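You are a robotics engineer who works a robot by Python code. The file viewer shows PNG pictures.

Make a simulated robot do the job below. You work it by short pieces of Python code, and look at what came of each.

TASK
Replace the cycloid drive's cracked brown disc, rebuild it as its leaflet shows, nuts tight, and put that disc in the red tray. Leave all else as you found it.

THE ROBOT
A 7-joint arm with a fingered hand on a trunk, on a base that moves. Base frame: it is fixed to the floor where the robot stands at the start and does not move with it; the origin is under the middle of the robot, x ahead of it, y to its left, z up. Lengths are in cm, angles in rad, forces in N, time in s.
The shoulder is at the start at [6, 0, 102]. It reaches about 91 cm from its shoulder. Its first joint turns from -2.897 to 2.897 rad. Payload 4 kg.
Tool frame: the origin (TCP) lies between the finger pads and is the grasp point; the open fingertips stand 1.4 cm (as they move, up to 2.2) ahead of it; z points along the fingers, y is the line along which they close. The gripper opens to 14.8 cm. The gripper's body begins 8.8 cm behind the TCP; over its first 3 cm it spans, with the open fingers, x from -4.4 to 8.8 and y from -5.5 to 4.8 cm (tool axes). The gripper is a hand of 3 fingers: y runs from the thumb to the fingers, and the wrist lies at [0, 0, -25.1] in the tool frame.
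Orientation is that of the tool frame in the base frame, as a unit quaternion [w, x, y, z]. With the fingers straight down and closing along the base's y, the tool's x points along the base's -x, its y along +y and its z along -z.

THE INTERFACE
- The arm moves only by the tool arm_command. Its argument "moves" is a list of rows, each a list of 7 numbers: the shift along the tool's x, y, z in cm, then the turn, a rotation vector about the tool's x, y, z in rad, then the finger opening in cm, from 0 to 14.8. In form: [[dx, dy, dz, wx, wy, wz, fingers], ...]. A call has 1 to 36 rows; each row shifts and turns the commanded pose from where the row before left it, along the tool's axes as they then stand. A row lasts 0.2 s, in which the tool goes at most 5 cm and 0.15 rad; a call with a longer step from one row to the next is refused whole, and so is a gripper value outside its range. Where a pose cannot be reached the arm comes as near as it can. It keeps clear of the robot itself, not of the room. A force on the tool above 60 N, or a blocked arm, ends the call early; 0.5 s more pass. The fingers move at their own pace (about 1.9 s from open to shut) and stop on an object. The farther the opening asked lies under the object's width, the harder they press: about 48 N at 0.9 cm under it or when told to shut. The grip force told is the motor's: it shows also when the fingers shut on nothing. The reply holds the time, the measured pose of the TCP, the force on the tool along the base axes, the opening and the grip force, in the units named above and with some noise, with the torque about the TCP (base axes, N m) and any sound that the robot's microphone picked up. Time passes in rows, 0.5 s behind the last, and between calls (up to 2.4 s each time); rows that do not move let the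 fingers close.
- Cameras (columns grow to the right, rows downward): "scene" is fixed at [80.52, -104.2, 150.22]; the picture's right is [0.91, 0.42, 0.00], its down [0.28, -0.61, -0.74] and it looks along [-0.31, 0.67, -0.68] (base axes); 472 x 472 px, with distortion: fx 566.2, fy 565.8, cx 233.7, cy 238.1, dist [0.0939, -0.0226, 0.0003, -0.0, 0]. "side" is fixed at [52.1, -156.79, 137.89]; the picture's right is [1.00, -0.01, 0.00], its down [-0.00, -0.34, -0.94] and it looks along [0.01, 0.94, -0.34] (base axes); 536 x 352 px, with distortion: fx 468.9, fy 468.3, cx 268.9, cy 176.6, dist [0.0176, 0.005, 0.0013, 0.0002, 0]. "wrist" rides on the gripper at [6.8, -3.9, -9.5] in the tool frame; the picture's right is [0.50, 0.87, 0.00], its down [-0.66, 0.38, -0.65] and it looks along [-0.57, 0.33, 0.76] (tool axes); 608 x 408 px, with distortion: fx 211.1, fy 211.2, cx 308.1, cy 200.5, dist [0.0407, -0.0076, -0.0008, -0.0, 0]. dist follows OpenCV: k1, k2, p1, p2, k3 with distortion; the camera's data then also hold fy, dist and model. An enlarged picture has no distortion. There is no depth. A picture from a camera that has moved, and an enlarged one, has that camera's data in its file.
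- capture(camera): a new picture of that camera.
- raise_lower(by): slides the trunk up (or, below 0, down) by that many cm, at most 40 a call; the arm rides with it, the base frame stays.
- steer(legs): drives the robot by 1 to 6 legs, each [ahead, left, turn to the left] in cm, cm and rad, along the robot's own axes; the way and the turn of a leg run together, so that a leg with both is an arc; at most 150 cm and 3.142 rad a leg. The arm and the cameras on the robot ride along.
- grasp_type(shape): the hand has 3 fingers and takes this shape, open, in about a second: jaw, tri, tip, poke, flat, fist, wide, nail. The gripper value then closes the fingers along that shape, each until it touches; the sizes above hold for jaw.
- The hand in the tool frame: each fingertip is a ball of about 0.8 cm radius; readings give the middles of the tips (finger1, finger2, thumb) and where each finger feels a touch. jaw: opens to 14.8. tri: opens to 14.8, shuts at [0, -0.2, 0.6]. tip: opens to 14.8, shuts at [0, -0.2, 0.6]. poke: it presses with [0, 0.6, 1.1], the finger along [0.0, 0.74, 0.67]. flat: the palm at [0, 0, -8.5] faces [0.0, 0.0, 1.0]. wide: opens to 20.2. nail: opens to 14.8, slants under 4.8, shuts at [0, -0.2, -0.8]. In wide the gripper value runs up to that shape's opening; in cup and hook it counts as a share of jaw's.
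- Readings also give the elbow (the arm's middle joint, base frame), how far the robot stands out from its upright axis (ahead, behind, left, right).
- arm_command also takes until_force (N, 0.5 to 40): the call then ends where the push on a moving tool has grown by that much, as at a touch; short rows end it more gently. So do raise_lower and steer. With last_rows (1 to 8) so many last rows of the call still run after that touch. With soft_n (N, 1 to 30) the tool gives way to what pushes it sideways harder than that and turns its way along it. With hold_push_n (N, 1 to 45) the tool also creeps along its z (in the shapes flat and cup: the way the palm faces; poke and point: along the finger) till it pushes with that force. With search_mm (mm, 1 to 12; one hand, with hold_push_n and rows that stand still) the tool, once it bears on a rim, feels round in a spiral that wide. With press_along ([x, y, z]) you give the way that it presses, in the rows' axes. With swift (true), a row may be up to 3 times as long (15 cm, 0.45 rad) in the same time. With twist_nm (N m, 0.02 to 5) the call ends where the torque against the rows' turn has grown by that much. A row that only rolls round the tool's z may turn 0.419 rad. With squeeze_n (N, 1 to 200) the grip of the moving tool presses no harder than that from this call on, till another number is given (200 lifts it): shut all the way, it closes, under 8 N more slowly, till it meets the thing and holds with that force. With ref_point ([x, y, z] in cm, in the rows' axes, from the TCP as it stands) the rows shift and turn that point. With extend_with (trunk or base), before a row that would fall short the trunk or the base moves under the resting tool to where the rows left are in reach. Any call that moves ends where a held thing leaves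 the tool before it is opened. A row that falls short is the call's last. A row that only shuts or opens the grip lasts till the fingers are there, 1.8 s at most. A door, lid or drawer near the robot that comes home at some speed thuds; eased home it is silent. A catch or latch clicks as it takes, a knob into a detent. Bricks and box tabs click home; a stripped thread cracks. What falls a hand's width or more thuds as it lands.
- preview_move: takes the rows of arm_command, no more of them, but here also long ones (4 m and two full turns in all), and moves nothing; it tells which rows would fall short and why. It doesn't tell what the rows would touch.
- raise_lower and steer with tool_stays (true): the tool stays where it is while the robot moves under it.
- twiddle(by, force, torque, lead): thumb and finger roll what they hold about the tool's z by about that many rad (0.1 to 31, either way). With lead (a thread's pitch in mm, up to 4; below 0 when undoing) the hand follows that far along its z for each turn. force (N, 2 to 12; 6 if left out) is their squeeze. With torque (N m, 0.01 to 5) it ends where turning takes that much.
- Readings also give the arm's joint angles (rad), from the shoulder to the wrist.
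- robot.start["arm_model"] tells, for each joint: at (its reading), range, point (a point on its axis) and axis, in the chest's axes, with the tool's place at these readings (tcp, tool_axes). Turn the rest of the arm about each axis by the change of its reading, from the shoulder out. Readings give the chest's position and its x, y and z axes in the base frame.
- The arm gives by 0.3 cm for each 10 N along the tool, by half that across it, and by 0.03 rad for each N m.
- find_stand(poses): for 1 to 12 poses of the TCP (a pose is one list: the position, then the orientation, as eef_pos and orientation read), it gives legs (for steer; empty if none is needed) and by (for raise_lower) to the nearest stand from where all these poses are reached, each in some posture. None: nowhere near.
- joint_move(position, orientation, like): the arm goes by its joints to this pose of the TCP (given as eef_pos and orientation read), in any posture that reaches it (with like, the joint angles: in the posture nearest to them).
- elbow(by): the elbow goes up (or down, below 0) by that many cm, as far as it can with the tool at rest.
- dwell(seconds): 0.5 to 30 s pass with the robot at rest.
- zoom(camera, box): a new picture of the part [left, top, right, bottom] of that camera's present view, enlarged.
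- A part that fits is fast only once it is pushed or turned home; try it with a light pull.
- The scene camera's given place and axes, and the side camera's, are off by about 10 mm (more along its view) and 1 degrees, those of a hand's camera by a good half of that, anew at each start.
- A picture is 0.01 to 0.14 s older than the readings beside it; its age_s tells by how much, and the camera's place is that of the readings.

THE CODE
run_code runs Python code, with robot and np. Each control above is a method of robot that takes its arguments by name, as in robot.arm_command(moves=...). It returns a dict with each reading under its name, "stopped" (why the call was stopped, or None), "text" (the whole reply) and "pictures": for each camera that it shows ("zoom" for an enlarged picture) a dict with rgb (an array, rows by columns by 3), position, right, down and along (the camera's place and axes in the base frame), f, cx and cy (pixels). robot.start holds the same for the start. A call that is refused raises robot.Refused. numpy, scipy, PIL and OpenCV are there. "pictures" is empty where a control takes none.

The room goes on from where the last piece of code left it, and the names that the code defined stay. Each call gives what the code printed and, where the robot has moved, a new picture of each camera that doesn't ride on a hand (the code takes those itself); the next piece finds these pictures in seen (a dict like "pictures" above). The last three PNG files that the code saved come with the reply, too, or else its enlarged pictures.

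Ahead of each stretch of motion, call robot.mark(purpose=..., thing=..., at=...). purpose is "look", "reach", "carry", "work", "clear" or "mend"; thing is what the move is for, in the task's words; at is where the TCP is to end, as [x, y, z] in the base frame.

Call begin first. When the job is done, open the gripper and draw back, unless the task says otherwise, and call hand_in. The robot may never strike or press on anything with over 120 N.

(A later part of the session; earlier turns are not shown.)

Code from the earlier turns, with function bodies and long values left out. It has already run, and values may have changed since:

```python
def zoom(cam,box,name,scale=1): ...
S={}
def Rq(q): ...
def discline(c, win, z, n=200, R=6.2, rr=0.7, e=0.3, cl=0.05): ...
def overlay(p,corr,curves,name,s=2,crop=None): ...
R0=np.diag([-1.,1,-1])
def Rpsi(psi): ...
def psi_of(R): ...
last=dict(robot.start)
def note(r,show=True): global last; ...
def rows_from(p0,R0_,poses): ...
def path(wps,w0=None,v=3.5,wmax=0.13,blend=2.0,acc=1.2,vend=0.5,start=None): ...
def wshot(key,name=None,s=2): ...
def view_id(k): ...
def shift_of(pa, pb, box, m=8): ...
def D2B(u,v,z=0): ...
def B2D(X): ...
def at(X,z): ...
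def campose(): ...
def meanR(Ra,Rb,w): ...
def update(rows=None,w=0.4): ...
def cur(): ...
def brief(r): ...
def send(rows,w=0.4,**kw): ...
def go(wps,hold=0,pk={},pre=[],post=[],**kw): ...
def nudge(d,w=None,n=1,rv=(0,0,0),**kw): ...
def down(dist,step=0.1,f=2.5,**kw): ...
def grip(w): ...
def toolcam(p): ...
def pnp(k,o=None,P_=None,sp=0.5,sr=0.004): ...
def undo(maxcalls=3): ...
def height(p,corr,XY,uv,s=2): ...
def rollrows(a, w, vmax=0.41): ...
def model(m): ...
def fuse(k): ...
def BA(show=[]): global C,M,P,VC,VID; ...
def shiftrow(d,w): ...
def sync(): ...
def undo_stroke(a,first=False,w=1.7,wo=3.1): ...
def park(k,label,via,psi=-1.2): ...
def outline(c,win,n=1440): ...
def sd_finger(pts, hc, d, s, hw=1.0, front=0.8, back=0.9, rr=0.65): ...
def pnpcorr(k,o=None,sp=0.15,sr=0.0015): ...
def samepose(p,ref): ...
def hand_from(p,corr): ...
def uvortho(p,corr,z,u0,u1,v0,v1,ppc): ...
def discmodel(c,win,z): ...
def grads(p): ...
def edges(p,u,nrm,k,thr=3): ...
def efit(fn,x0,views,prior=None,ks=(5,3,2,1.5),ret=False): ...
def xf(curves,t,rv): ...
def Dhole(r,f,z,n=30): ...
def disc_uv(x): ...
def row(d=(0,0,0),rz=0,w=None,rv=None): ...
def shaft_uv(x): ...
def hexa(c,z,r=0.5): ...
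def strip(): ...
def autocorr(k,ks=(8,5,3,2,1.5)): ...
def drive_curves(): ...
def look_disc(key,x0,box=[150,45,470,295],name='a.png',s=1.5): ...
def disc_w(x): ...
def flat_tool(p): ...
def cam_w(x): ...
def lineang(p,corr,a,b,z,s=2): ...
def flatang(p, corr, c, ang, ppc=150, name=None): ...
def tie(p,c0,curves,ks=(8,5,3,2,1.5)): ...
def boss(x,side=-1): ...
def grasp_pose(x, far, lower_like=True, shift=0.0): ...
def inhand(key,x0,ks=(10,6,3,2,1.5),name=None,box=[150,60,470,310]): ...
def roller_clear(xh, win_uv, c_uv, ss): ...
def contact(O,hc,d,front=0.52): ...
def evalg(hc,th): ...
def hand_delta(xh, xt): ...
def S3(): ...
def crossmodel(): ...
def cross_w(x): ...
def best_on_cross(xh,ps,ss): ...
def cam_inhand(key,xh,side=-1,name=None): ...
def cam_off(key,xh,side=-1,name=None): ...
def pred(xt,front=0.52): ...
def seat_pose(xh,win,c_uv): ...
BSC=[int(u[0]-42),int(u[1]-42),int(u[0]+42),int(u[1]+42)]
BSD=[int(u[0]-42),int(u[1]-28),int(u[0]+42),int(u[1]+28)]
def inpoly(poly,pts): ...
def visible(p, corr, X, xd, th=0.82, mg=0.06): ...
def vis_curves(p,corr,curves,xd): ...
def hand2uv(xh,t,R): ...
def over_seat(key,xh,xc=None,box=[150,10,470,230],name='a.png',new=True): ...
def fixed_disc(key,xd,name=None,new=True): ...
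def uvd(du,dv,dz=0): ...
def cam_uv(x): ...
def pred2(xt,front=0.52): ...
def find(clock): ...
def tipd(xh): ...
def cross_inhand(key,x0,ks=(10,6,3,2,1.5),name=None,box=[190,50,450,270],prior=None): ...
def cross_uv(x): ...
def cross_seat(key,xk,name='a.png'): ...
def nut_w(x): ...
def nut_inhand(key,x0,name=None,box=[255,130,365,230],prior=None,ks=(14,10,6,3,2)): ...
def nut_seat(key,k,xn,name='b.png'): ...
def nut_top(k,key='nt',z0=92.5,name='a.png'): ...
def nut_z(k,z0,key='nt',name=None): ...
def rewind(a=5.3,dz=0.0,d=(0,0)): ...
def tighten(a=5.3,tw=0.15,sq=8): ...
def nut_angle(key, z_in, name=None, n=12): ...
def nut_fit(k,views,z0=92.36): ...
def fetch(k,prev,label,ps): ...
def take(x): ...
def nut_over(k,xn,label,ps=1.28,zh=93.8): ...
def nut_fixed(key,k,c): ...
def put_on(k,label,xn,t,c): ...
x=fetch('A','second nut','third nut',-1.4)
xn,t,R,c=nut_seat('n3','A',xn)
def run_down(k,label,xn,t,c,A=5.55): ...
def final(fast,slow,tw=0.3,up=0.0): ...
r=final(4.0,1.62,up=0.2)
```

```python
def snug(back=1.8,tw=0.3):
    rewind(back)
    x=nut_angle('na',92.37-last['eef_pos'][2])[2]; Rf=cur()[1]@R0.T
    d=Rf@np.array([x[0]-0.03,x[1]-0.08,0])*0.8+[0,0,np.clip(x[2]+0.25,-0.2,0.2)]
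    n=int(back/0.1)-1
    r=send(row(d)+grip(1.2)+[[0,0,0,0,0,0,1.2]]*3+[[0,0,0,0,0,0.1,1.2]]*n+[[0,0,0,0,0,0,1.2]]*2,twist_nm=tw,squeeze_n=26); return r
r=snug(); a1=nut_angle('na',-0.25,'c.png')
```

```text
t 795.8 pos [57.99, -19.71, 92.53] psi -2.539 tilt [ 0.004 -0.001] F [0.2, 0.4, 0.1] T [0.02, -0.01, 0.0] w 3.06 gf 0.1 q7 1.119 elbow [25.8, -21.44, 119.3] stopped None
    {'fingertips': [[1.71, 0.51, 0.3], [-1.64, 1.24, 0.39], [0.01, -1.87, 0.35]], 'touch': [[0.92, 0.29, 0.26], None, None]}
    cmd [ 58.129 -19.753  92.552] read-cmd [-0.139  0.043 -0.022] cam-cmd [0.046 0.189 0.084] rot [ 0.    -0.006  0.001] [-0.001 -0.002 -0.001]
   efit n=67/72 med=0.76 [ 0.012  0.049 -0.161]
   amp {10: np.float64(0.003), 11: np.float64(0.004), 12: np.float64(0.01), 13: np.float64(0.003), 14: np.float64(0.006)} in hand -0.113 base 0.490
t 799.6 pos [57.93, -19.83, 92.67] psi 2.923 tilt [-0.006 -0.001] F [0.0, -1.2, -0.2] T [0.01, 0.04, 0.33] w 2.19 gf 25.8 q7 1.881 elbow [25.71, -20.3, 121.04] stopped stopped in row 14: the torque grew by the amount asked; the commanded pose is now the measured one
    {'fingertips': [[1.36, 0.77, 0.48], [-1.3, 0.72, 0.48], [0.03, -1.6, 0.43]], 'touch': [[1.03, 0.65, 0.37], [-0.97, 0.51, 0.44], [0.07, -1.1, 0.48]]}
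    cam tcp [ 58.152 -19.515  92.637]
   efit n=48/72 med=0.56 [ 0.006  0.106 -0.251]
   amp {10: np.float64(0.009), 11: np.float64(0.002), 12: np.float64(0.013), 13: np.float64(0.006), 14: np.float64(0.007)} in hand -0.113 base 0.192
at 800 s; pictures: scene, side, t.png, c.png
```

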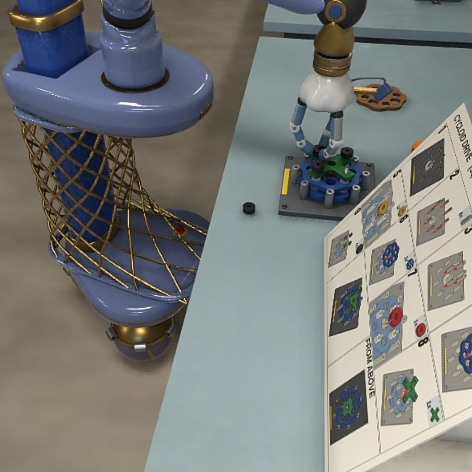

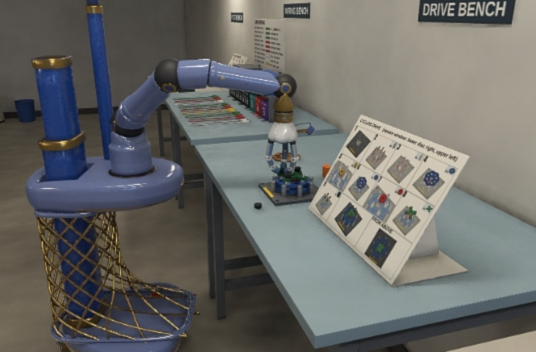

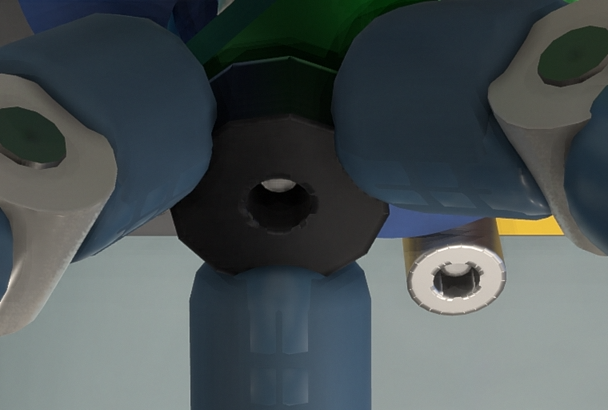

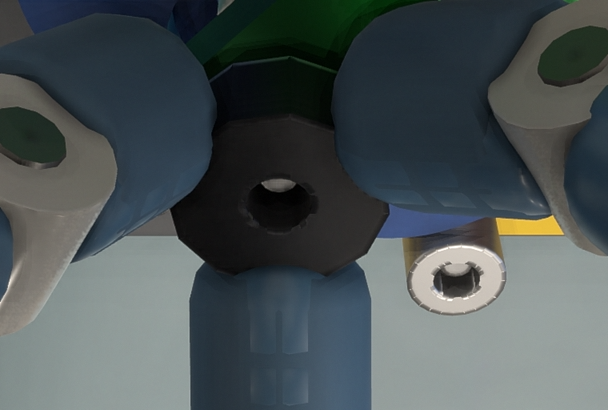

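```python
x=fetch('D','third nut','fourth nut',-1.1)
S['q1']=zoom('scene',BSC,'b.png',1.3); S['q2']=zoom('side',BSD,'c.png',1.3)
for k in 'ABC': nut_fit(k,[(S['q1'],C[0]),(S['q2'],C[1])])
```

```text
t 800.8 pos [57.92, -19.81, 92.65] psi 2.915 tilt [-0.008  0.001] F [0.16, -0.26, 0.31] T [-0.04, 0.0, -0.01] w 3.68 gf 0.1 q7 1.892 elbow [25.71, -20.3, 121.04] stopped None
    {'fingertips': [[2.14, 1.26, 0.6], [-2.17, 1.36, 0.55], [-0.03, -2.54, 0.49]]}
    cmd [ 58.041 -19.673  92.653] read-cmd [-0.121 -0.137 -0.003] cam-cmd [-0.012  0.204 -0.102] rot [ 0.001  0.    -0.01 ] [ 0.001  0.001 -0.011]
t 805.3 pos [50.56, -33.33, 87.96] psi -1.103 tilt [0.001 0.002] F [-0.7, -0.3, 0.0] T [0.0, 0.02, -0.01] w 3.62 gf 0.0 q7 -0.496 elbow [18.25, -29.12, 114.27] stopped None
    {'fingertips': [[2.14, 1.26, 0.6], [-2.25, 1.23, 0.65], [-0.03, -2.54, 0.49]]}
    cmd [ 50.614 -33.311  88.   ] read-cmd [-0.054 -0.019 -0.04 ] cam-cmd [-0.05   0.069 -0.044] rot [ 0.002 -0.001 -0.003] [ 0.002 -0.003 -0.006]
   efit n=68/72 med=0.60 [ 0.165  0.149 -1.657]
   efit n=131/144 med=0.30 [92.36  -0.001 -0.001]
   efit n=133/144 med=0.32 [92.375 -0.    -0.   ]
   efit n=127/144 med=0.44 [92.375 -0.002  0.   ]
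at 805 s; pictures: scene, side, a.png, b.png, c.png
```

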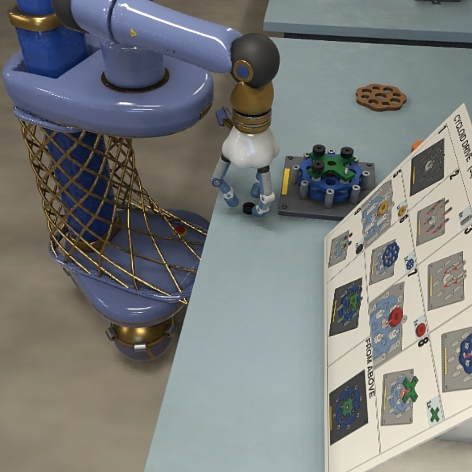

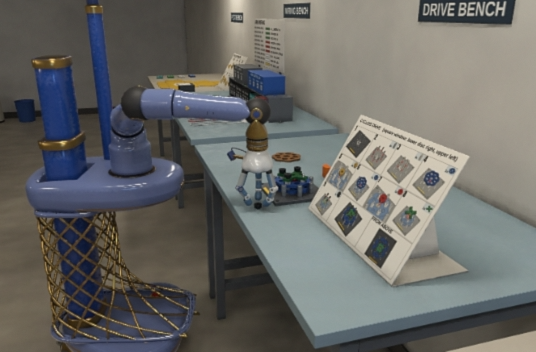

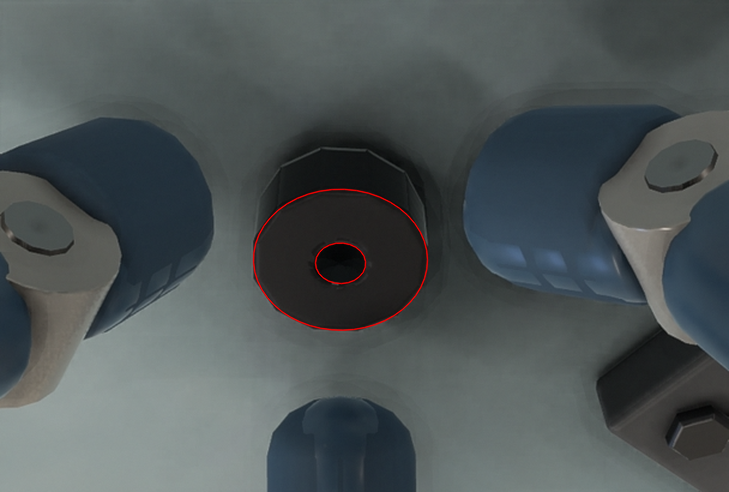

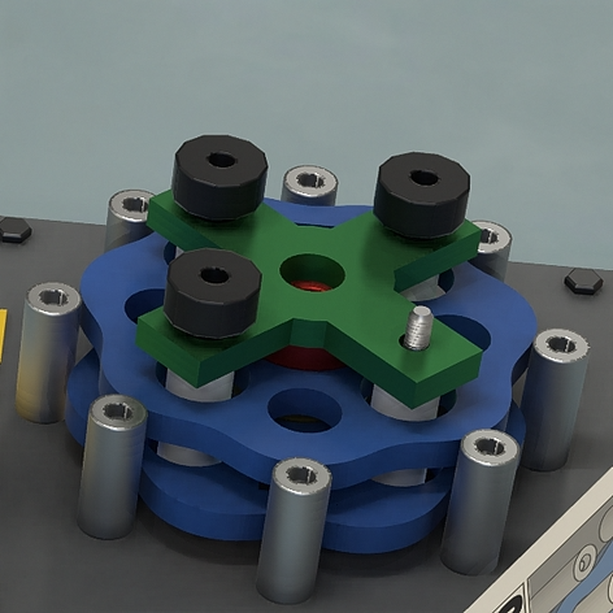

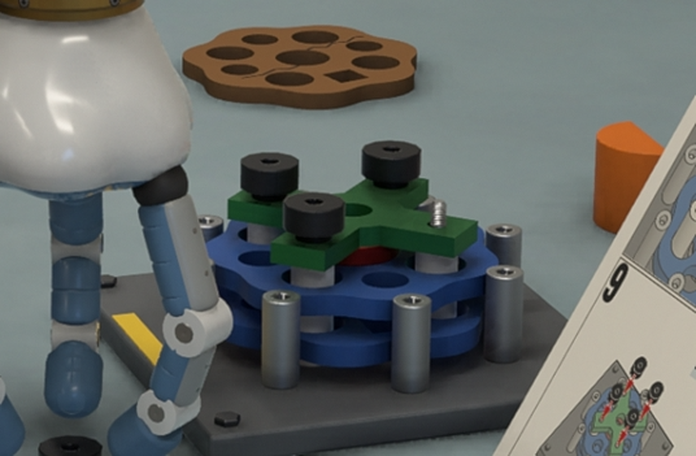

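```python
xn=take(x)
nut_over('D',xn*[0.5,0.8,1],'fourth nut',ps=1.2)
xn,t,R,c=nut_seat('n3','D',xn)
```

```text
t 806.4 pos [50.76, -33.29, 86.61] psi -1.103 tilt [0.001 0.002] F [0.4, -0.3, 0.0] T [-0.06, -0.01, -0.03] w 3.62 gf 0.2 q7 -0.49 elbow [18.33, -29.22, 113.78] stopped None
    {'fingertips': [[2.14, 1.26, 0.6], [-2.25, 1.23, 0.65], [-0.03, -2.54, 0.49]]}
    cmd [ 50.801 -33.381  86.576] read-cmd [-0.041  0.091  0.034] cam-cmd [-0.14  -0.039 -0.047] rot [ 0.001 -0.    -0.001] [-0.001  0.001 -0.004]
t 808.0 pos [50.77, -33.3, 86.57] psi -1.103 tilt [0.001 0.002] F [0.0, 0.03, 0.12] T [0.03, 0.01, -0.02] w 2.16 gf 7.6 q7 -0.49 elbow [18.33, -29.22, 113.78] stopped None
    {'fingertips': [[1.47, 0.76, 0.53], [-1.27, 0.8, 0.52], [-0.02, -1.7, 0.47]], 'touch': [[0.94, 0.44, 0.49], [-0.86, 0.45, 0.53], [-0.01, -1.18, 0.52]]}
    cmd [ 50.764 -33.371  86.573] read-cmd [ 0.006  0.071 -0.003] cam-cmd [-0.092 -0.059 -0.084] rot [ 0.001 -0.     0.   ] [-0.001  0.001 -0.003]
   efit n=59/72 med=0.63 [ 0.109  0.07  -0.254]
t 812.4 pos [64.35, -22.83, 93.82] psi 1.203 tilt [ 0.001 -0.002] F [-0.4, -0.6, -1.3] T [0.02, 0.0, 0.0] w 2.16 gf 7.9 q7 -2.815 elbow [32.69, -18.24, 112.34] stopped None
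    {'fingertips': [[1.47, 0.76, 0.53], [-1.37, 0.66, 0.59], [-0.02, -1.7, 0.47]], 'touch': [[0.98, 0.42, 0.5], [-0.92, 0.52, 0.48], [0.02, -1.24, 0.52]]}
    cmd [ 64.303 -22.997  93.8  ] read-cmd [0.047 0.167 0.02 ] cam-cmd [ 0.286  0.068 -0.054] rot [-0.002 -0.001  0.003] [-0.003 -0.001  0.003]
   efit n=62/72 med=0.56 [-0.035  0.002 -0.066]
   efit n=202/522 med=0.29 [ 0.133 -0.07   0.039  0.    -0.    -0.001]
   wrist: hand [ 64.345 -22.929  93.707] nut-stud [ 0.059 -0.035] top 93.64116740986474
at 812 s; pictures: scene, side, b.png, t.png, a.png
```

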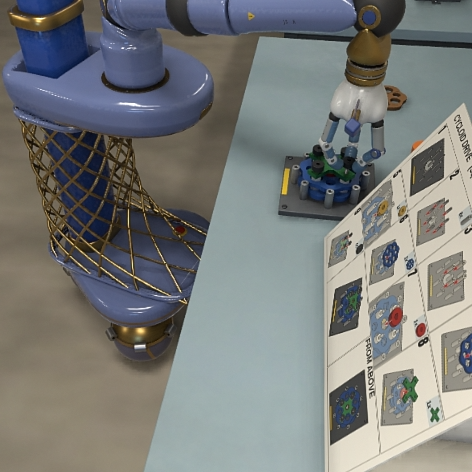

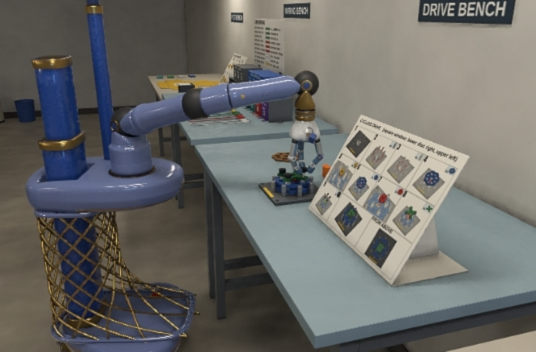

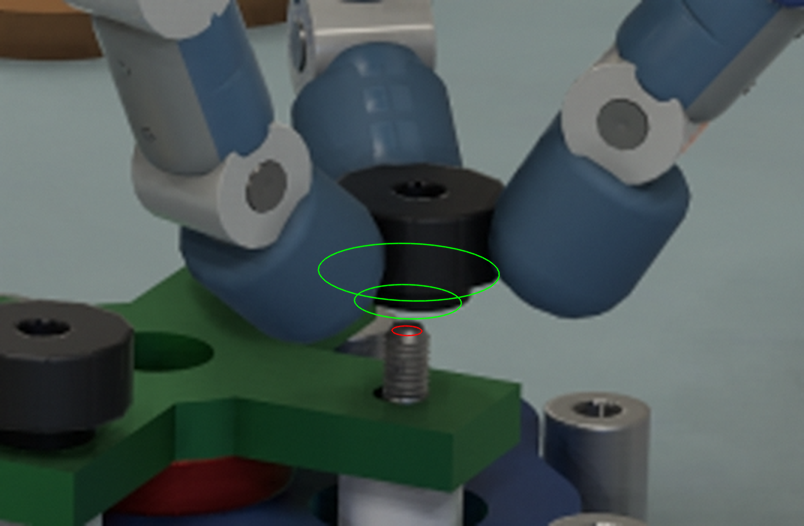

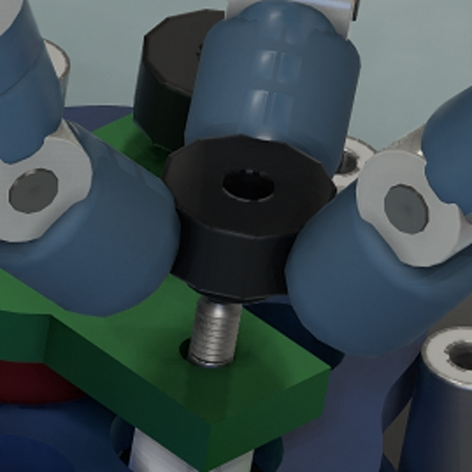

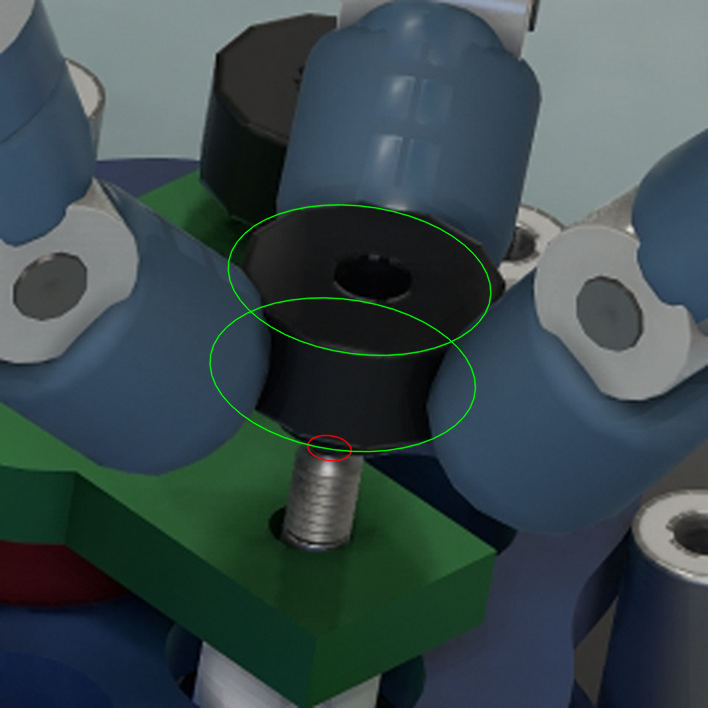

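```python
z=run_down('D','fourth nut',xn,t,c,A=5.3); print(z)
```

```text
efit n=107/144 med=0.74 [93.735  0.121 -0.056]
offset [ 0.09  -0.046]
t 815.1 pos [64.23, -22.94, 92.81] psi 1.203 tilt [ 0.001 -0.002] F [-0.5, 0.9, 1.2] T [0.02, -0.01, -0.01] w 2.16 gf 7.8 q7 -2.794 elbow [32.54, -19.01, 111.96] stopped stopped in row 11: the force on the tool changed by as much as was asked; the commanded pose now lies on the row's line, as far along as the tool got
    {'fingertips': [[1.47, 0.76, 0.53], [-1.41, 0.74, 0.49], [-0.02, -1.7, 0.47]], 'touch': [[1.03, 0.53, 0.54], [-0.84, 0.47, 0.49], [0.04, -1.22, 0.55]]}
    cam tcp [ 64.3   -23.097  92.855]
   efit n=62/72 med=0.51 [ 0.004  0.031 -0.06 ]
   efit n=183/522 med=0.28 [ 0.053  0.02   0.081 -0.    -0.005  0.   ]
   wrist: hand [ 64.264 -22.949  92.787] nut-stud [-0.033 -0.007] top 92.72643659668088
   efit n=105/144 med=0.69 [92.787  0.014 -0.018]
t 818.5 pos [64.11, -23.01, 92.8] psi 2.183 tilt [-0.001 -0.006] F [-0.8, 0.4, 1.5] T [-0.02, 0.0, 0.05] w 2.16 gf 8.0 q7 2.452 elbow [32.36, -17.18, 114.73] stopped None
    {'fingertips': [[1.47, 0.76, 0.53], [-1.41, 0.74, 0.49], [-0.02, -1.7, 0.47]], 'touch': [[1.02, 0.53, 0.52], [-0.9, 0.56, 0.42], [0.04, -1.12, 0.51]]}
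    cmd [ 64.285 -23.022  92.733] read-cmd [-0.175  0.012  0.067] cam-cmd [0.039 0.275 0.019] rot [-0.005  0.002 -0.003] [-0.003  0.001 -0.005]
t 822.8 pos [64.21, -23.02, 92.8] psi 1.204 tilt [0.002 0.001] F [0.2, -1.2, 0.7] T [0.05, -0.01, 0.0] w 3.21 gf 0.0 q7 -2.801 elbow [32.46, -18.67, 111.71] stopped None
    {'fingertips': [[1.95, 1.11, 0.6], [-2.01, 1.1, 0.61], [0.05, -2.42, 0.5]]}
    cmd [ 64.258 -22.964  92.75 ] read-cmd [-0.048 -0.056  0.05 ] cam-cmd [ 0.111  0.001 -0.085] rot [ 0.004 -0.001  0.003] [0.005 0.001 0.003]
   efit n=125/144 med=0.72 [92.698  0.009 -0.002]
t 827.8 pos [64.17, -22.93, 92.56] psi 2.188 tilt [-0.001  0.003] F [-2.5, 0.0, 0.1] T [0.01, -0.04, -0.01] w 2.22 gf 8.3 q7 2.442 elbow [32.3, -17.32, 114.49] stopped None
    {'fingertips': [[1.54, 0.9, 0.55], [-1.36, 0.8, 0.5], [-0.07, -1.71, 0.55]], 'touch': [[1.08, 0.65, 0.48], [-0.9, 0.5, 0.46], [-0.08, -1.09, 0.62]]}
    cmd [ 64.27  -22.975  92.659] read-cmd [-0.1    0.045 -0.099] cam-cmd [ 0.192  0.162 -0.08 ] rot [0.004 0.001 0.003] [0.006 0.004 0.005]
t 832.0 pos [64.19, -22.92, 92.59] psi 1.204 tilt [-0.001 -0.006] F [0.3, 0.8, -0.8] T [-0.02, 0.01, 0.03] w 3.04 gf 0.0 q7 -2.794 elbow [32.59, -18.44, 111.48] stopped None
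    {'fingertips': [[1.92, 1.22, 0.66], [-2.02, 1.18, 0.62], [-0.13, -2.24, 0.65]]}
    cmd [ 64.289 -22.934  92.623] read-cmd [-0.099  0.014 -0.033] cam-cmd [ 0.196 -0.036 -0.049] rot [-0.006  0.001  0.   ] [-0.005  0.002  0.002]
   efit n=121/144 med=0.66 [92.612  0.015 -0.001]
t 836.1 pos [64.2, -22.91, 92.52] psi 2.183 tilt [-0.004  0.002] F [0.7, -1.9, -0.3] T [-0.02, 0.01, 0.02] w 2.02 gf 8.0 q7 2.45 elbow [32.45, -17.34, 113.87] stopped None
    {'fingertips': [[1.5, 0.9, 0.47], [-1.37, 0.8, 0.54], [-0.03, -1.57, 0.55]], 'touch': [[0.99, 0.57, 0.51], [-0.88, 0.58, 0.44], [-0.05, -1.04, 0.54]]}
    cmd [ 64.308 -22.938  92.522] read-cmd [-0.108  0.028 -0.002] cam-cmd [0.039 0.105 0.144] rot [ 0.003  0.002 -0.004] [ 0.003  0.005 -0.003]
t 840.4 pos [64.2, -22.91, 92.79] psi 1.203 tilt [-0.002 -0.004] F [-0.2, 0.2, 0.7] T [-0.04, -0.01, 0.0] w 3.09 gf 0.2 q7 -2.793 elbow [32.57, -18.79, 111.76] stopped None
    {'fingertips': [[1.96, 1.22, 0.52], [-1.95, 1.22, 0.49], [0.0, -2.35, 0.63]]}
    cmd [ 64.294 -22.912  92.59 ] read-cmd [-0.094  0.002  0.2  ] cam-cmd [0.08  0.035 0.08 ] rot [-0.004 -0.     0.   ] [-0.001 -0.     0.002]
   efit n=121/144 med=0.64 [92.53   0.013  0.   ]
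t 844.6 pos [64.14, -23.04, 92.61] psi 2.186 tilt [-0.002  0.001] F [-1.4, 0.2, 0.2] T [0.0, 0.02, 0.04] w 2.1 gf 6.0 q7 2.452 elbow [32.36, -17.68, 114.05] stopped None
    {'fingertips': [[1.49, 0.88, 0.66], [-1.5, 0.85, 0.53], [0.05, -1.7, 0.54]], 'touch': [[1.04, 0.59, 0.67], [-0.86, 0.68, 0.49], [-0.01, -1.07, 0.5]]}
    cmd [ 64.291 -22.905  92.562] read-cmd [-0.151 -0.135  0.048] cam-cmd [0.117 0.089 0.016] rot [ 0.002 -0.001 -0.001] [ 0.003 -0.001 -0.003]
t 848.9 pos [64.28, -22.88, 92.74] psi 1.201 tilt [-0.002 -0.001] F [0.8, -0.2, 0.2] T [-0.01, 0.02, -0.02] w 3.23 gf 0.1 q7 -2.794 elbow [32.9, -18.53, 111.5] stopped None
    {'fingertips': [[1.99, 1.16, 0.57], [-2.0, 1.08, 0.41], [0.02, -2.36, 0.52]]}
    cmd [ 64.284 -22.914  92.575] read-cmd [-0.004  0.034  0.165] cam-cmd [ 0.204 -0.074 -0.018] rot [-0.001 -0.    -0.001] [-0.002 -0.001  0.   ]
   efit n=113/144 med=0.65 [92.445  0.012  0.   ]
92.44499357276545
at 849 s; pictures: scene, side, t.png, a.png, b.png
```

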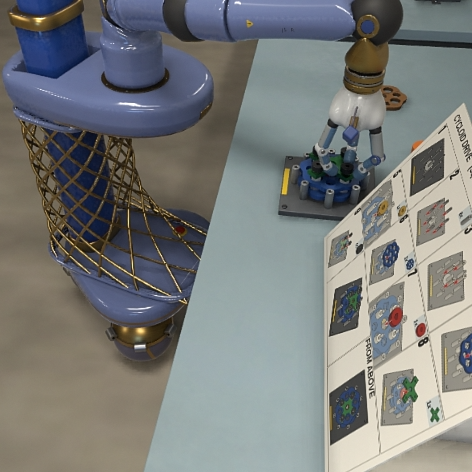

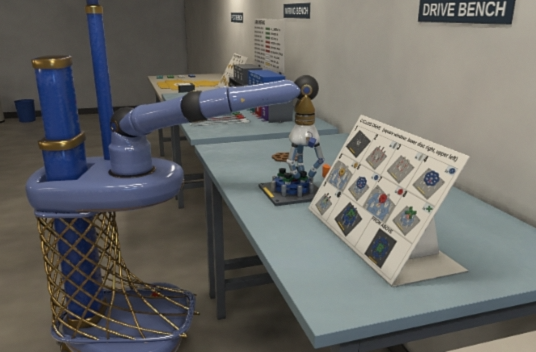

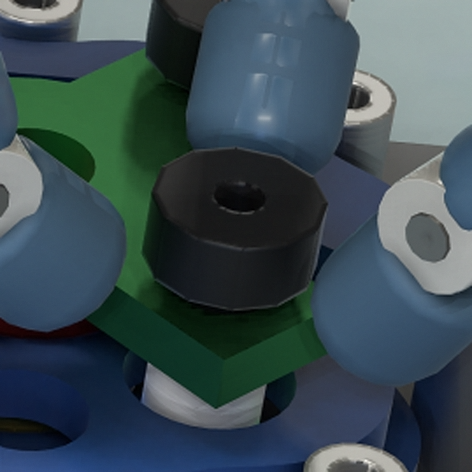

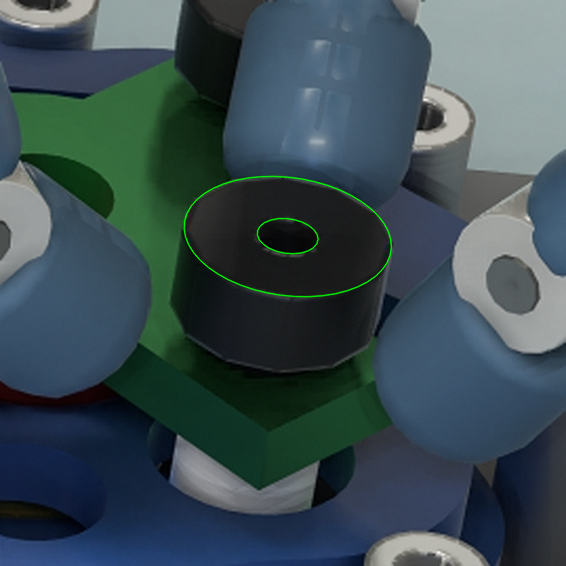

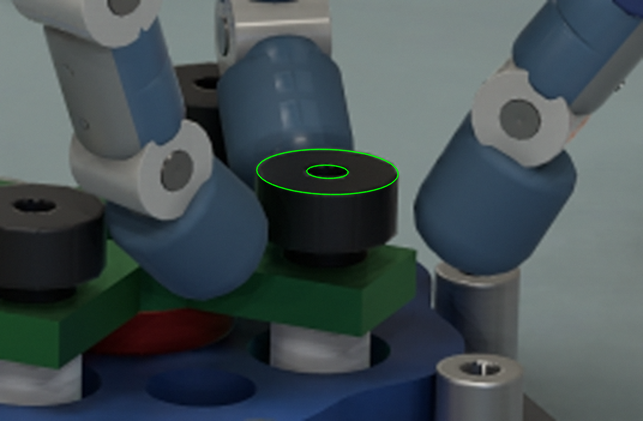

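```python
r=tighten(4.6); 
r=snug(2.4); a1=nut_angle('na',-0.25,'c.png')
```

```text
t 853.0 pos [64.15, -22.98, 92.57] psi 2.885 tilt [-0.003 -0.006] F [0.4, -0.3, -0.2] T [0.0, 0.02, 0.01] w 2.06 gf 6.1 q7 1.766 elbow [32.69, -18.03, 113.74] stopped None
    {'fingertips': [[1.31, 0.8, 0.47], [-1.42, 0.83, 0.52], [-0.01, -1.59, 0.45]], 'touch': [[0.97, 0.63, 0.54], [-0.99, 0.55, 0.46], [-0.02, -1.09, 0.43]]}
    cmd [ 64.324 -22.922  92.531] read-cmd [-0.174 -0.058  0.039] cam-cmd [ 0.045 -0.008  0.002] rot [-0.005  0.001 -0.   ] [-0.004  0.003  0.001]
t 855.9 pos [64.23, -22.95, 92.66] psi -0.994 tilt [-0.003 -0.001] F [0.0, 0.1, -0.5] T [-0.02, 0.0, -0.04] w 3.11 gf 0.0 q7 -0.609 elbow [32.58, -18.49, 112.18] stopped None
    {'fingertips': [[2.04, 1.13, 0.53], [-2.0, 1.16, 0.64], [0.06, -2.22, 0.64]]}
    cmd [ 64.298 -22.935  92.539] read-cmd [-0.068 -0.015  0.121] cam-cmd [-0.079 -0.111  0.126] rot [0.002 0.    0.003] [-0.     0.001  0.004]
   efit n=70/72 med=0.70 [ 0.088  0.058 -0.139]
   amp {10: np.float64(0.001), 11: np.float64(0.001), 12: np.float64(0.008), 13: np.float64(0.009), 14: np.float64(0.004)} in hand -0.009 base 0.044
t 864.0 pos [64.25, -22.58, 92.65] psi -3.023 tilt [0.006 0.   ] F [-1.2, 9.5, -3.2] T [-0.06, 0.0, -0.01] w 1.58 gf 26.2 q7 1.41 elbow [32.14, -18.05, 113.76] stopped stopped in row 26: the torque grew by the amount asked; the commanded pose is now the measured one
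    {'fingertips': [[-1.7, 0.9, -1.14], [-0.97, -1.18, -0.32], [-0.02, -1.19, 0.35]], 'touch': [None, None, [-0.32, -1.03, 0.17]]}
    cam tcp [ 64.284 -22.327  92.749]
   efit n=50/72 med=0.89 [ 0.135 -0.012 -0.248]
   amp {10: np.float64(0.007), 11: np.float64(0.006), 12: np.float64(0.008), 13: np.float64(0.006), 14: np.float64(0.003)} in hand -0.257 base 0.385
at 864 s; pictures: scene, side, t.png, c.png
```

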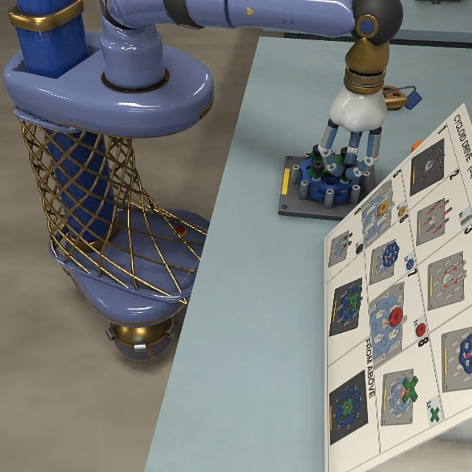

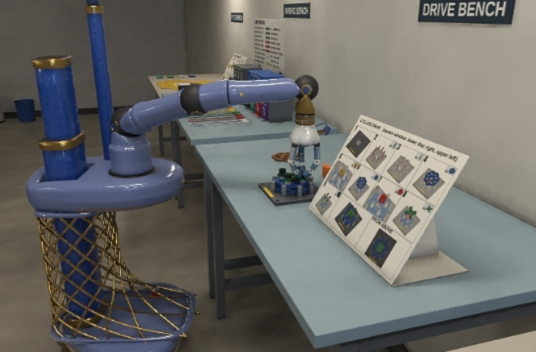

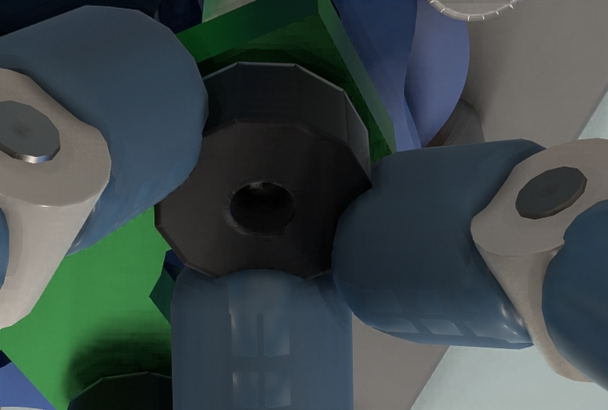

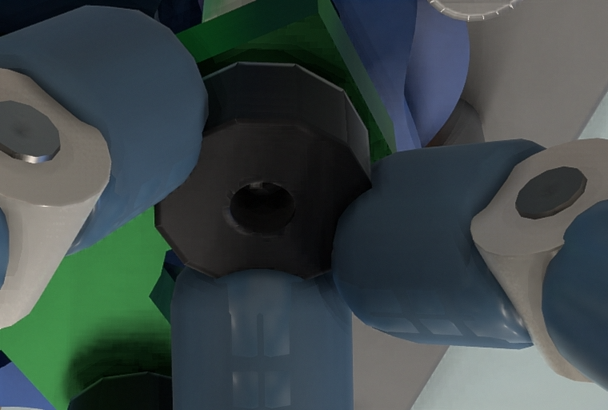

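```python
S['q1']=zoom('scene',[int(BSC[0]+25),int(BSC[1]+5),int(BSC[0]+80),int(BSC[1]+60)],'a.png',1.5); S['q2']=zoom('side',[280,148,325,182],'b.png',1.5); S['q3']=zoom('wrist',[230,110,400,270],'c.png',1.3)
```

```text
at 864 s; pictures: a.png, b.png, c.png
```

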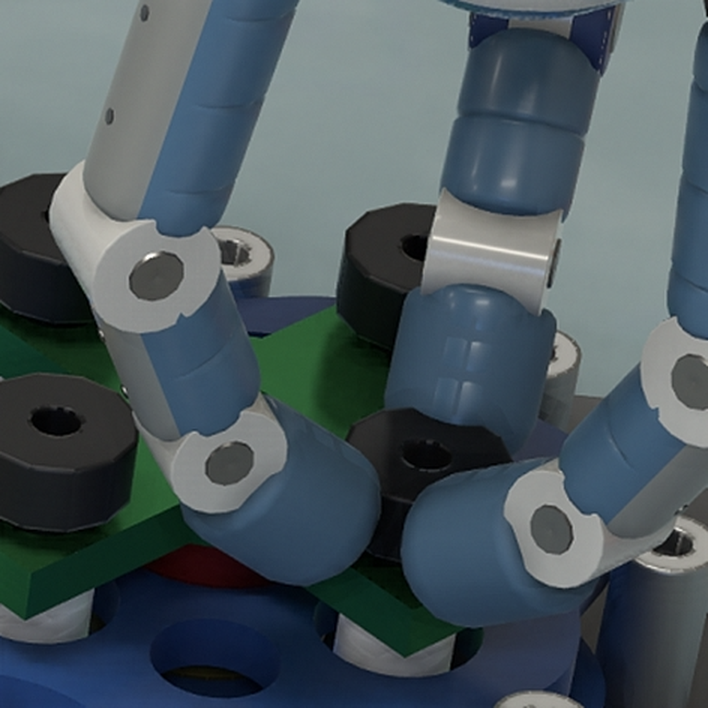

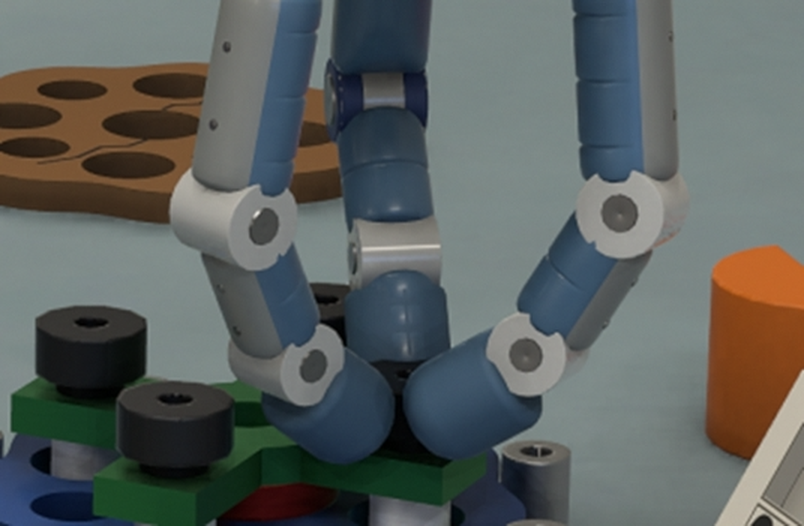

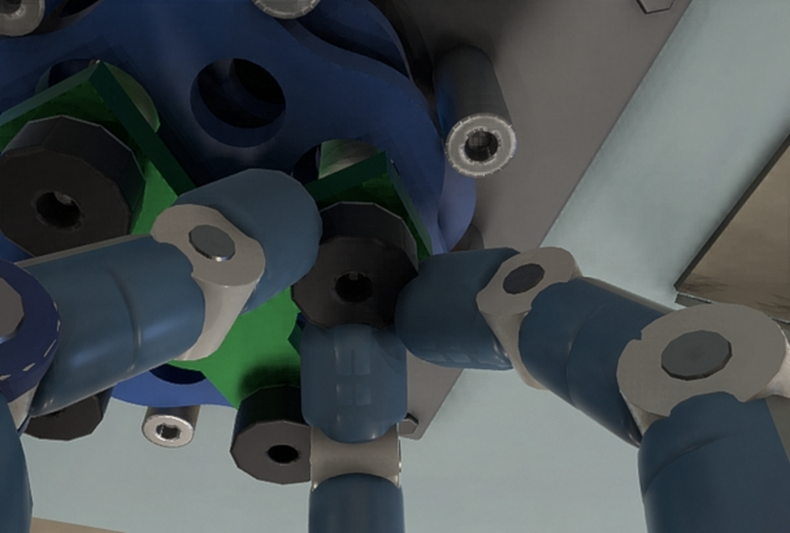

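```python
robot.mark(purpose='mend',thing='fourth nut',at=[64.27,-22.93,92.62])
send(grip(3.6)+row(w=3.6),squeeze_n=8)
a0=nut_angle('na',92.37-last['eef_pos'][2],'c.png'); z=nut_z('D',92.37,name=1)
```

```text
t 866.5 pos [64.47, -22.48, 92.51] psi -3.023 tilt [ 0.006 -0.002] F [-1.68, 3.12, 2.42] T [0.01, 0.01, -0.02] w 3.71 gf 0.1 q7 1.417 elbow [32.13, -18.15, 113.79] stopped None
    {'fingertips': [[2.32, 1.33, 0.62], [-2.35, 1.29, 0.53], [0.06, -2.55, 0.6]], 'touch': [None, None, [-0.58, -3.51, 0.11]]}
    cmd [ 64.267 -22.453  92.699] read-cmd [ 0.203 -0.027 -0.189] cam-cmd [ 0.167  0.027 -0.271] rot [-0.002  0.    -0.001] [-0.001  0.001 -0.003]
   efit n=4/72 med=0.15 [ 0.07 -0.29 -0.14]
   amp {10: np.float64(0.009), 11: np.float64(0.004), 12: np.float64(0.004), 13: np.float64(0.001), 14: np.float64(0.004)} in hand 0.150 base 0.268
   efit n=117/144 med=0.69 [92.364  0.006  0.   ]
at 866 s; pictures: scene, side, t.png, a.png, b.png
```

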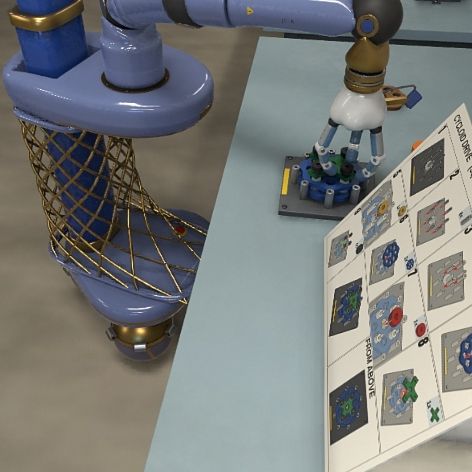

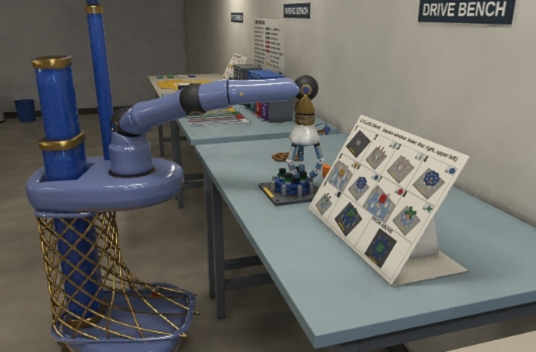

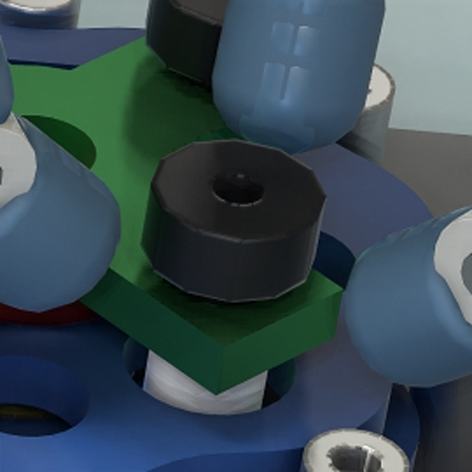

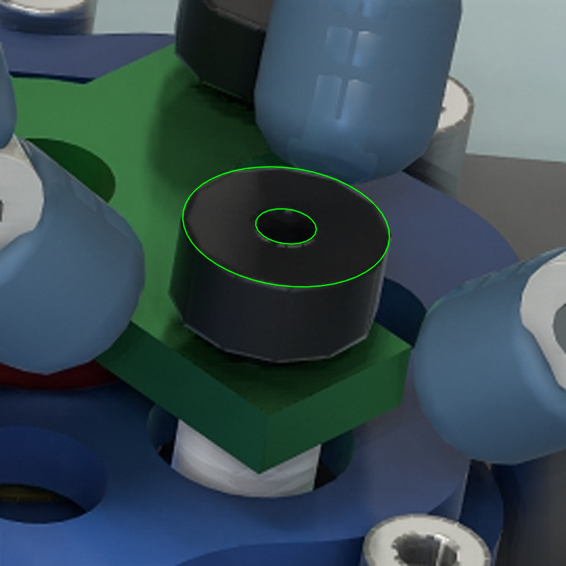

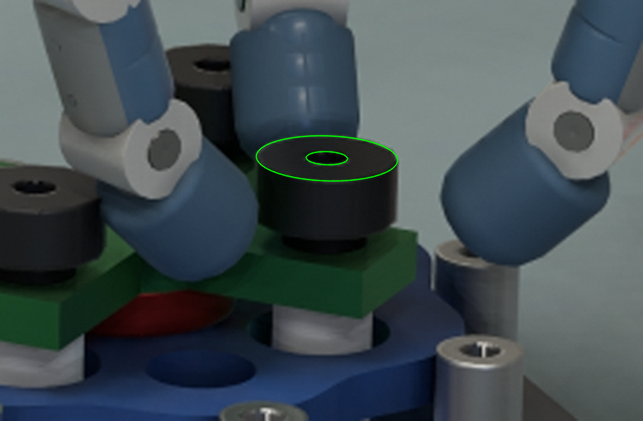

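```python
send(row((-0.18,-0.52,0.08),w=3.1)+row(w=3.1))
a0=nut_angle('na',92.37-last['eef_pos'][2]); x=a0[2]; Rf=cur()[1]@R0.T
d=Rf@np.array([x[0]-0.03,x[1]-0.08,0])*0.8+[0,0,np.clip(x[2]+0.2,-0.2,0.2)]; print(d)
robot.mark(purpose='work',thing='fourth nut',at=[64.27,-22.93,92.6])
r=send(row(d)+grip(1.5)+[[0,0,0,0,0,0,1.5]]*3+[[0,0,0,0,0,0.07,1.5]]*11+[[0,0,0,0,0,0,1.5]]*2,twist_nm=0.28,squeeze_n=24)
a1=nut_angle('na',-0.22,'c.png')
```

```text
t 867.4 pos [64.23, -23.5, 92.73] psi -3.025 tilt [ 0.006 -0.002] F [0.2, 1.2, -0.1] T [0.02, 0.02, 0.0] w 3.26 gf 0.0 q7 1.391 elbow [32.28, -18.13, 113.71] stopped None
    {'fingertips': [[1.78, 1.02, 0.36], [-1.69, 0.99, 0.39], [-0.03, -2.16, 0.43]], 'touch': [None, None, [0.03, -1.54, 0.48]]}
    cmd [ 64.161 -22.973  92.687] read-cmd [ 0.069 -0.527  0.043] cam-cmd [ 0.092 -0.229 -0.022] rot [-0.001  0.    -0.002] [ 0.     0.    -0.001]
   efit n=66/72 med=0.90 [ 0.122 -0.21  -0.504]
   amp {10: np.float64(0.004), 11: np.float64(0.002), 12: np.float64(0.015), 13: np.float64(0.001), 14: np.float64(0.003)} in hand 0.213 base 0.330
[-0.1    0.222 -0.201]
t 868.0 pos [64.25, -23.52, 92.72] psi -3.025 tilt [ 0.008 -0.002] F [0.6, 0.1, -0.1] T [0.02, 0.01, -0.01] w 2.98 gf 0.0 q7 1.393 elbow [32.28, -18.13, 113.71] stopped stopped in row 1: the held thing left the tool; the commanded pose is now the measured one
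    {'fingertips': [[2.05, 1.02, 0.54], [-1.97, 1.22, 0.61], [0.02, -2.45, 0.65]]}
    cam tcp [ 64.272 -23.232  92.646]
   efit n=47/72 med=1.09 [-0.075 -0.329 -0.224]
   amp {10: np.float64(0.005), 11: np.float64(0.002), 12: np.float64(0.004), 13: np.float64(0.011), 14: np.float64(0.012)} in hand 0.150 base 0.266
at 868 s; pictures: scene, side, t.png, c.png
```

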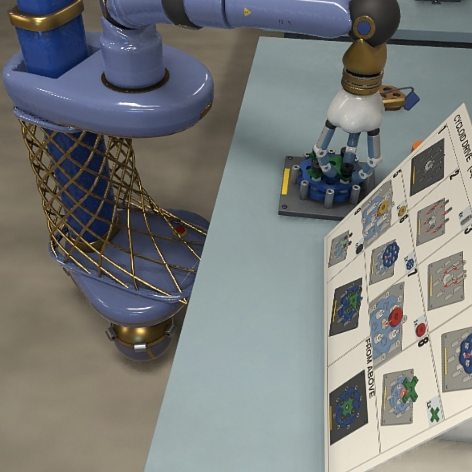

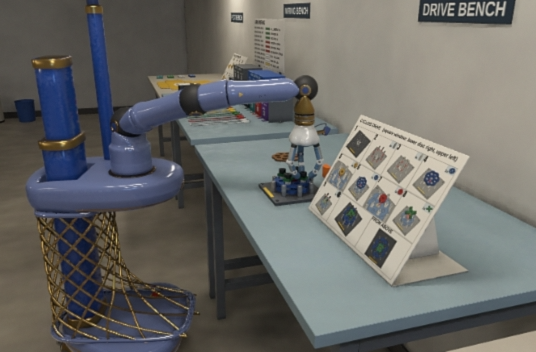

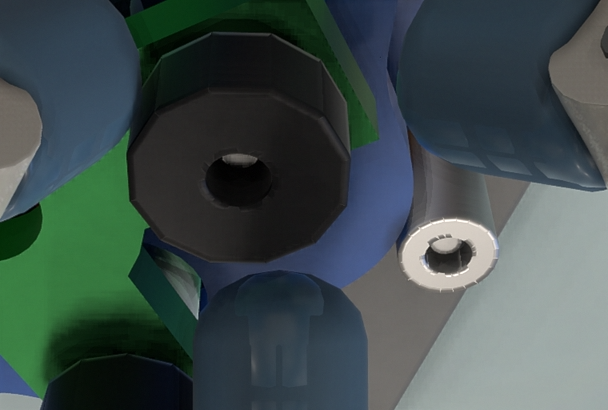

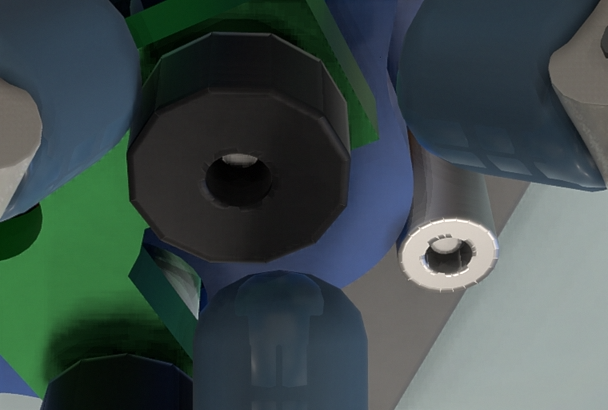

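```python
x=nut_inhand('na',[0,-0.3,-0.33],box=[260,145,355,230],prior=[1,1,0.02]); Rf=cur()[1]@R0.T
d=Rf@np.array([x[0]-0.03,x[1]-0.06,0])+[0,0,-0.08]; print(d)
send(row(d,w=3.1)+row(w=3.1))
a0=nut_angle('na',-0.25); print(a0[2])
```

```text
efit n=61/72 med=0.70 [-0.022 -0.383 -0.287]
[ 0.     0.446 -0.08 ]
t 868.7 pos [64.19, -22.89, 92.57] psi -3.025 tilt [ 0.008 -0.002] F [-0.5, -0.3, -0.2] T [0.0, 0.0, 0.0] w 3.16 gf 0.0 q7 1.408 elbow [32.02, -18.39, 113.78] stopped None
    {'fingertips': [[2.05, 1.02, 0.54], [-1.97, 1.22, 0.61], [0.01, -2.28, 0.6]]}
    cmd [ 64.261 -22.93   92.602] read-cmd [-0.071  0.04  -0.032] cam-cmd [-0.072  0.072 -0.137] rot [-0.    -0.001 -0.   ] [ 0.001  0.001 -0.   ]
   efit n=69/72 med=0.68 [-0.018  0.082 -0.214]
   amp {10: np.float64(0.003), 11: np.float64(0.005), 12: np.float64(0.009), 13: np.float64(0.005), 14: np.float64(0.005)} in hand 0.228 base 0.344
[-0.018  0.082 -0.214]
at 869 s; pictures: scene, side, t.png
```

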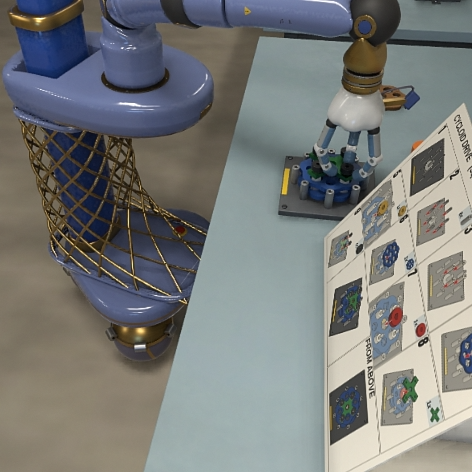

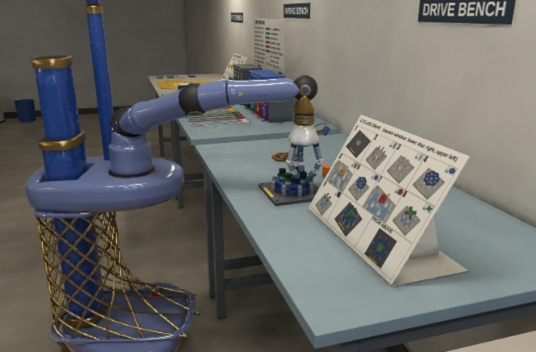

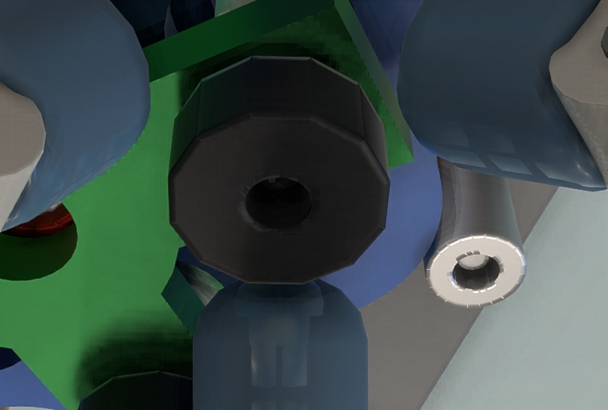

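```python
r=send(grip(1.5)+[[0,0,0,0,0,0,1.5]]*3+[[0,0,0,0,0,0.07,1.5]]*11+[[0,0,0,0,0,0,1.5]]*2,twist_nm=0.28,squeeze_n=24)
a1=nut_angle('na',-0.22,'c.png')
```

```text
t 874.4 pos [64.18, -22.48, 93.05] psi 2.491 tilt [0.004 0.005] F [-0.99, 9.45, 8.27] T [0.11, 0.03, -0.02] w 1.17 gf 1.5 q7 2.161 elbow [32.1, -17.89, 113.89] stopped None
    {'fingertips': [[-0.29, 0.45, -0.2], [-0.85, -0.57, 0.06], [0.04, -1.44, 0.64]], 'touch': [[-0.32, -0.06, 0.48], [-0.65, -0.37, 0.5], [0.07, -0.79, 0.73]]}
    cmd [ 64.233 -22.907  92.569] read-cmd [-0.053  0.427  0.481] cam-cmd [0.171 0.485 0.585] rot [0.006 0.003 0.003] [0.008 0.004 0.003]
   efit n=9/72 med=0.40 [-0.012 -0.117 -0.22 ]
   amp {10: np.float64(0.014), 11: np.float64(0.021), 12: np.float64(0.014), 13: np.float64(0.014), 14: np.float64(0.021)} in hand 0.174 base 0.046
at 874 s; pictures: scene, side, t.png, c.png
```

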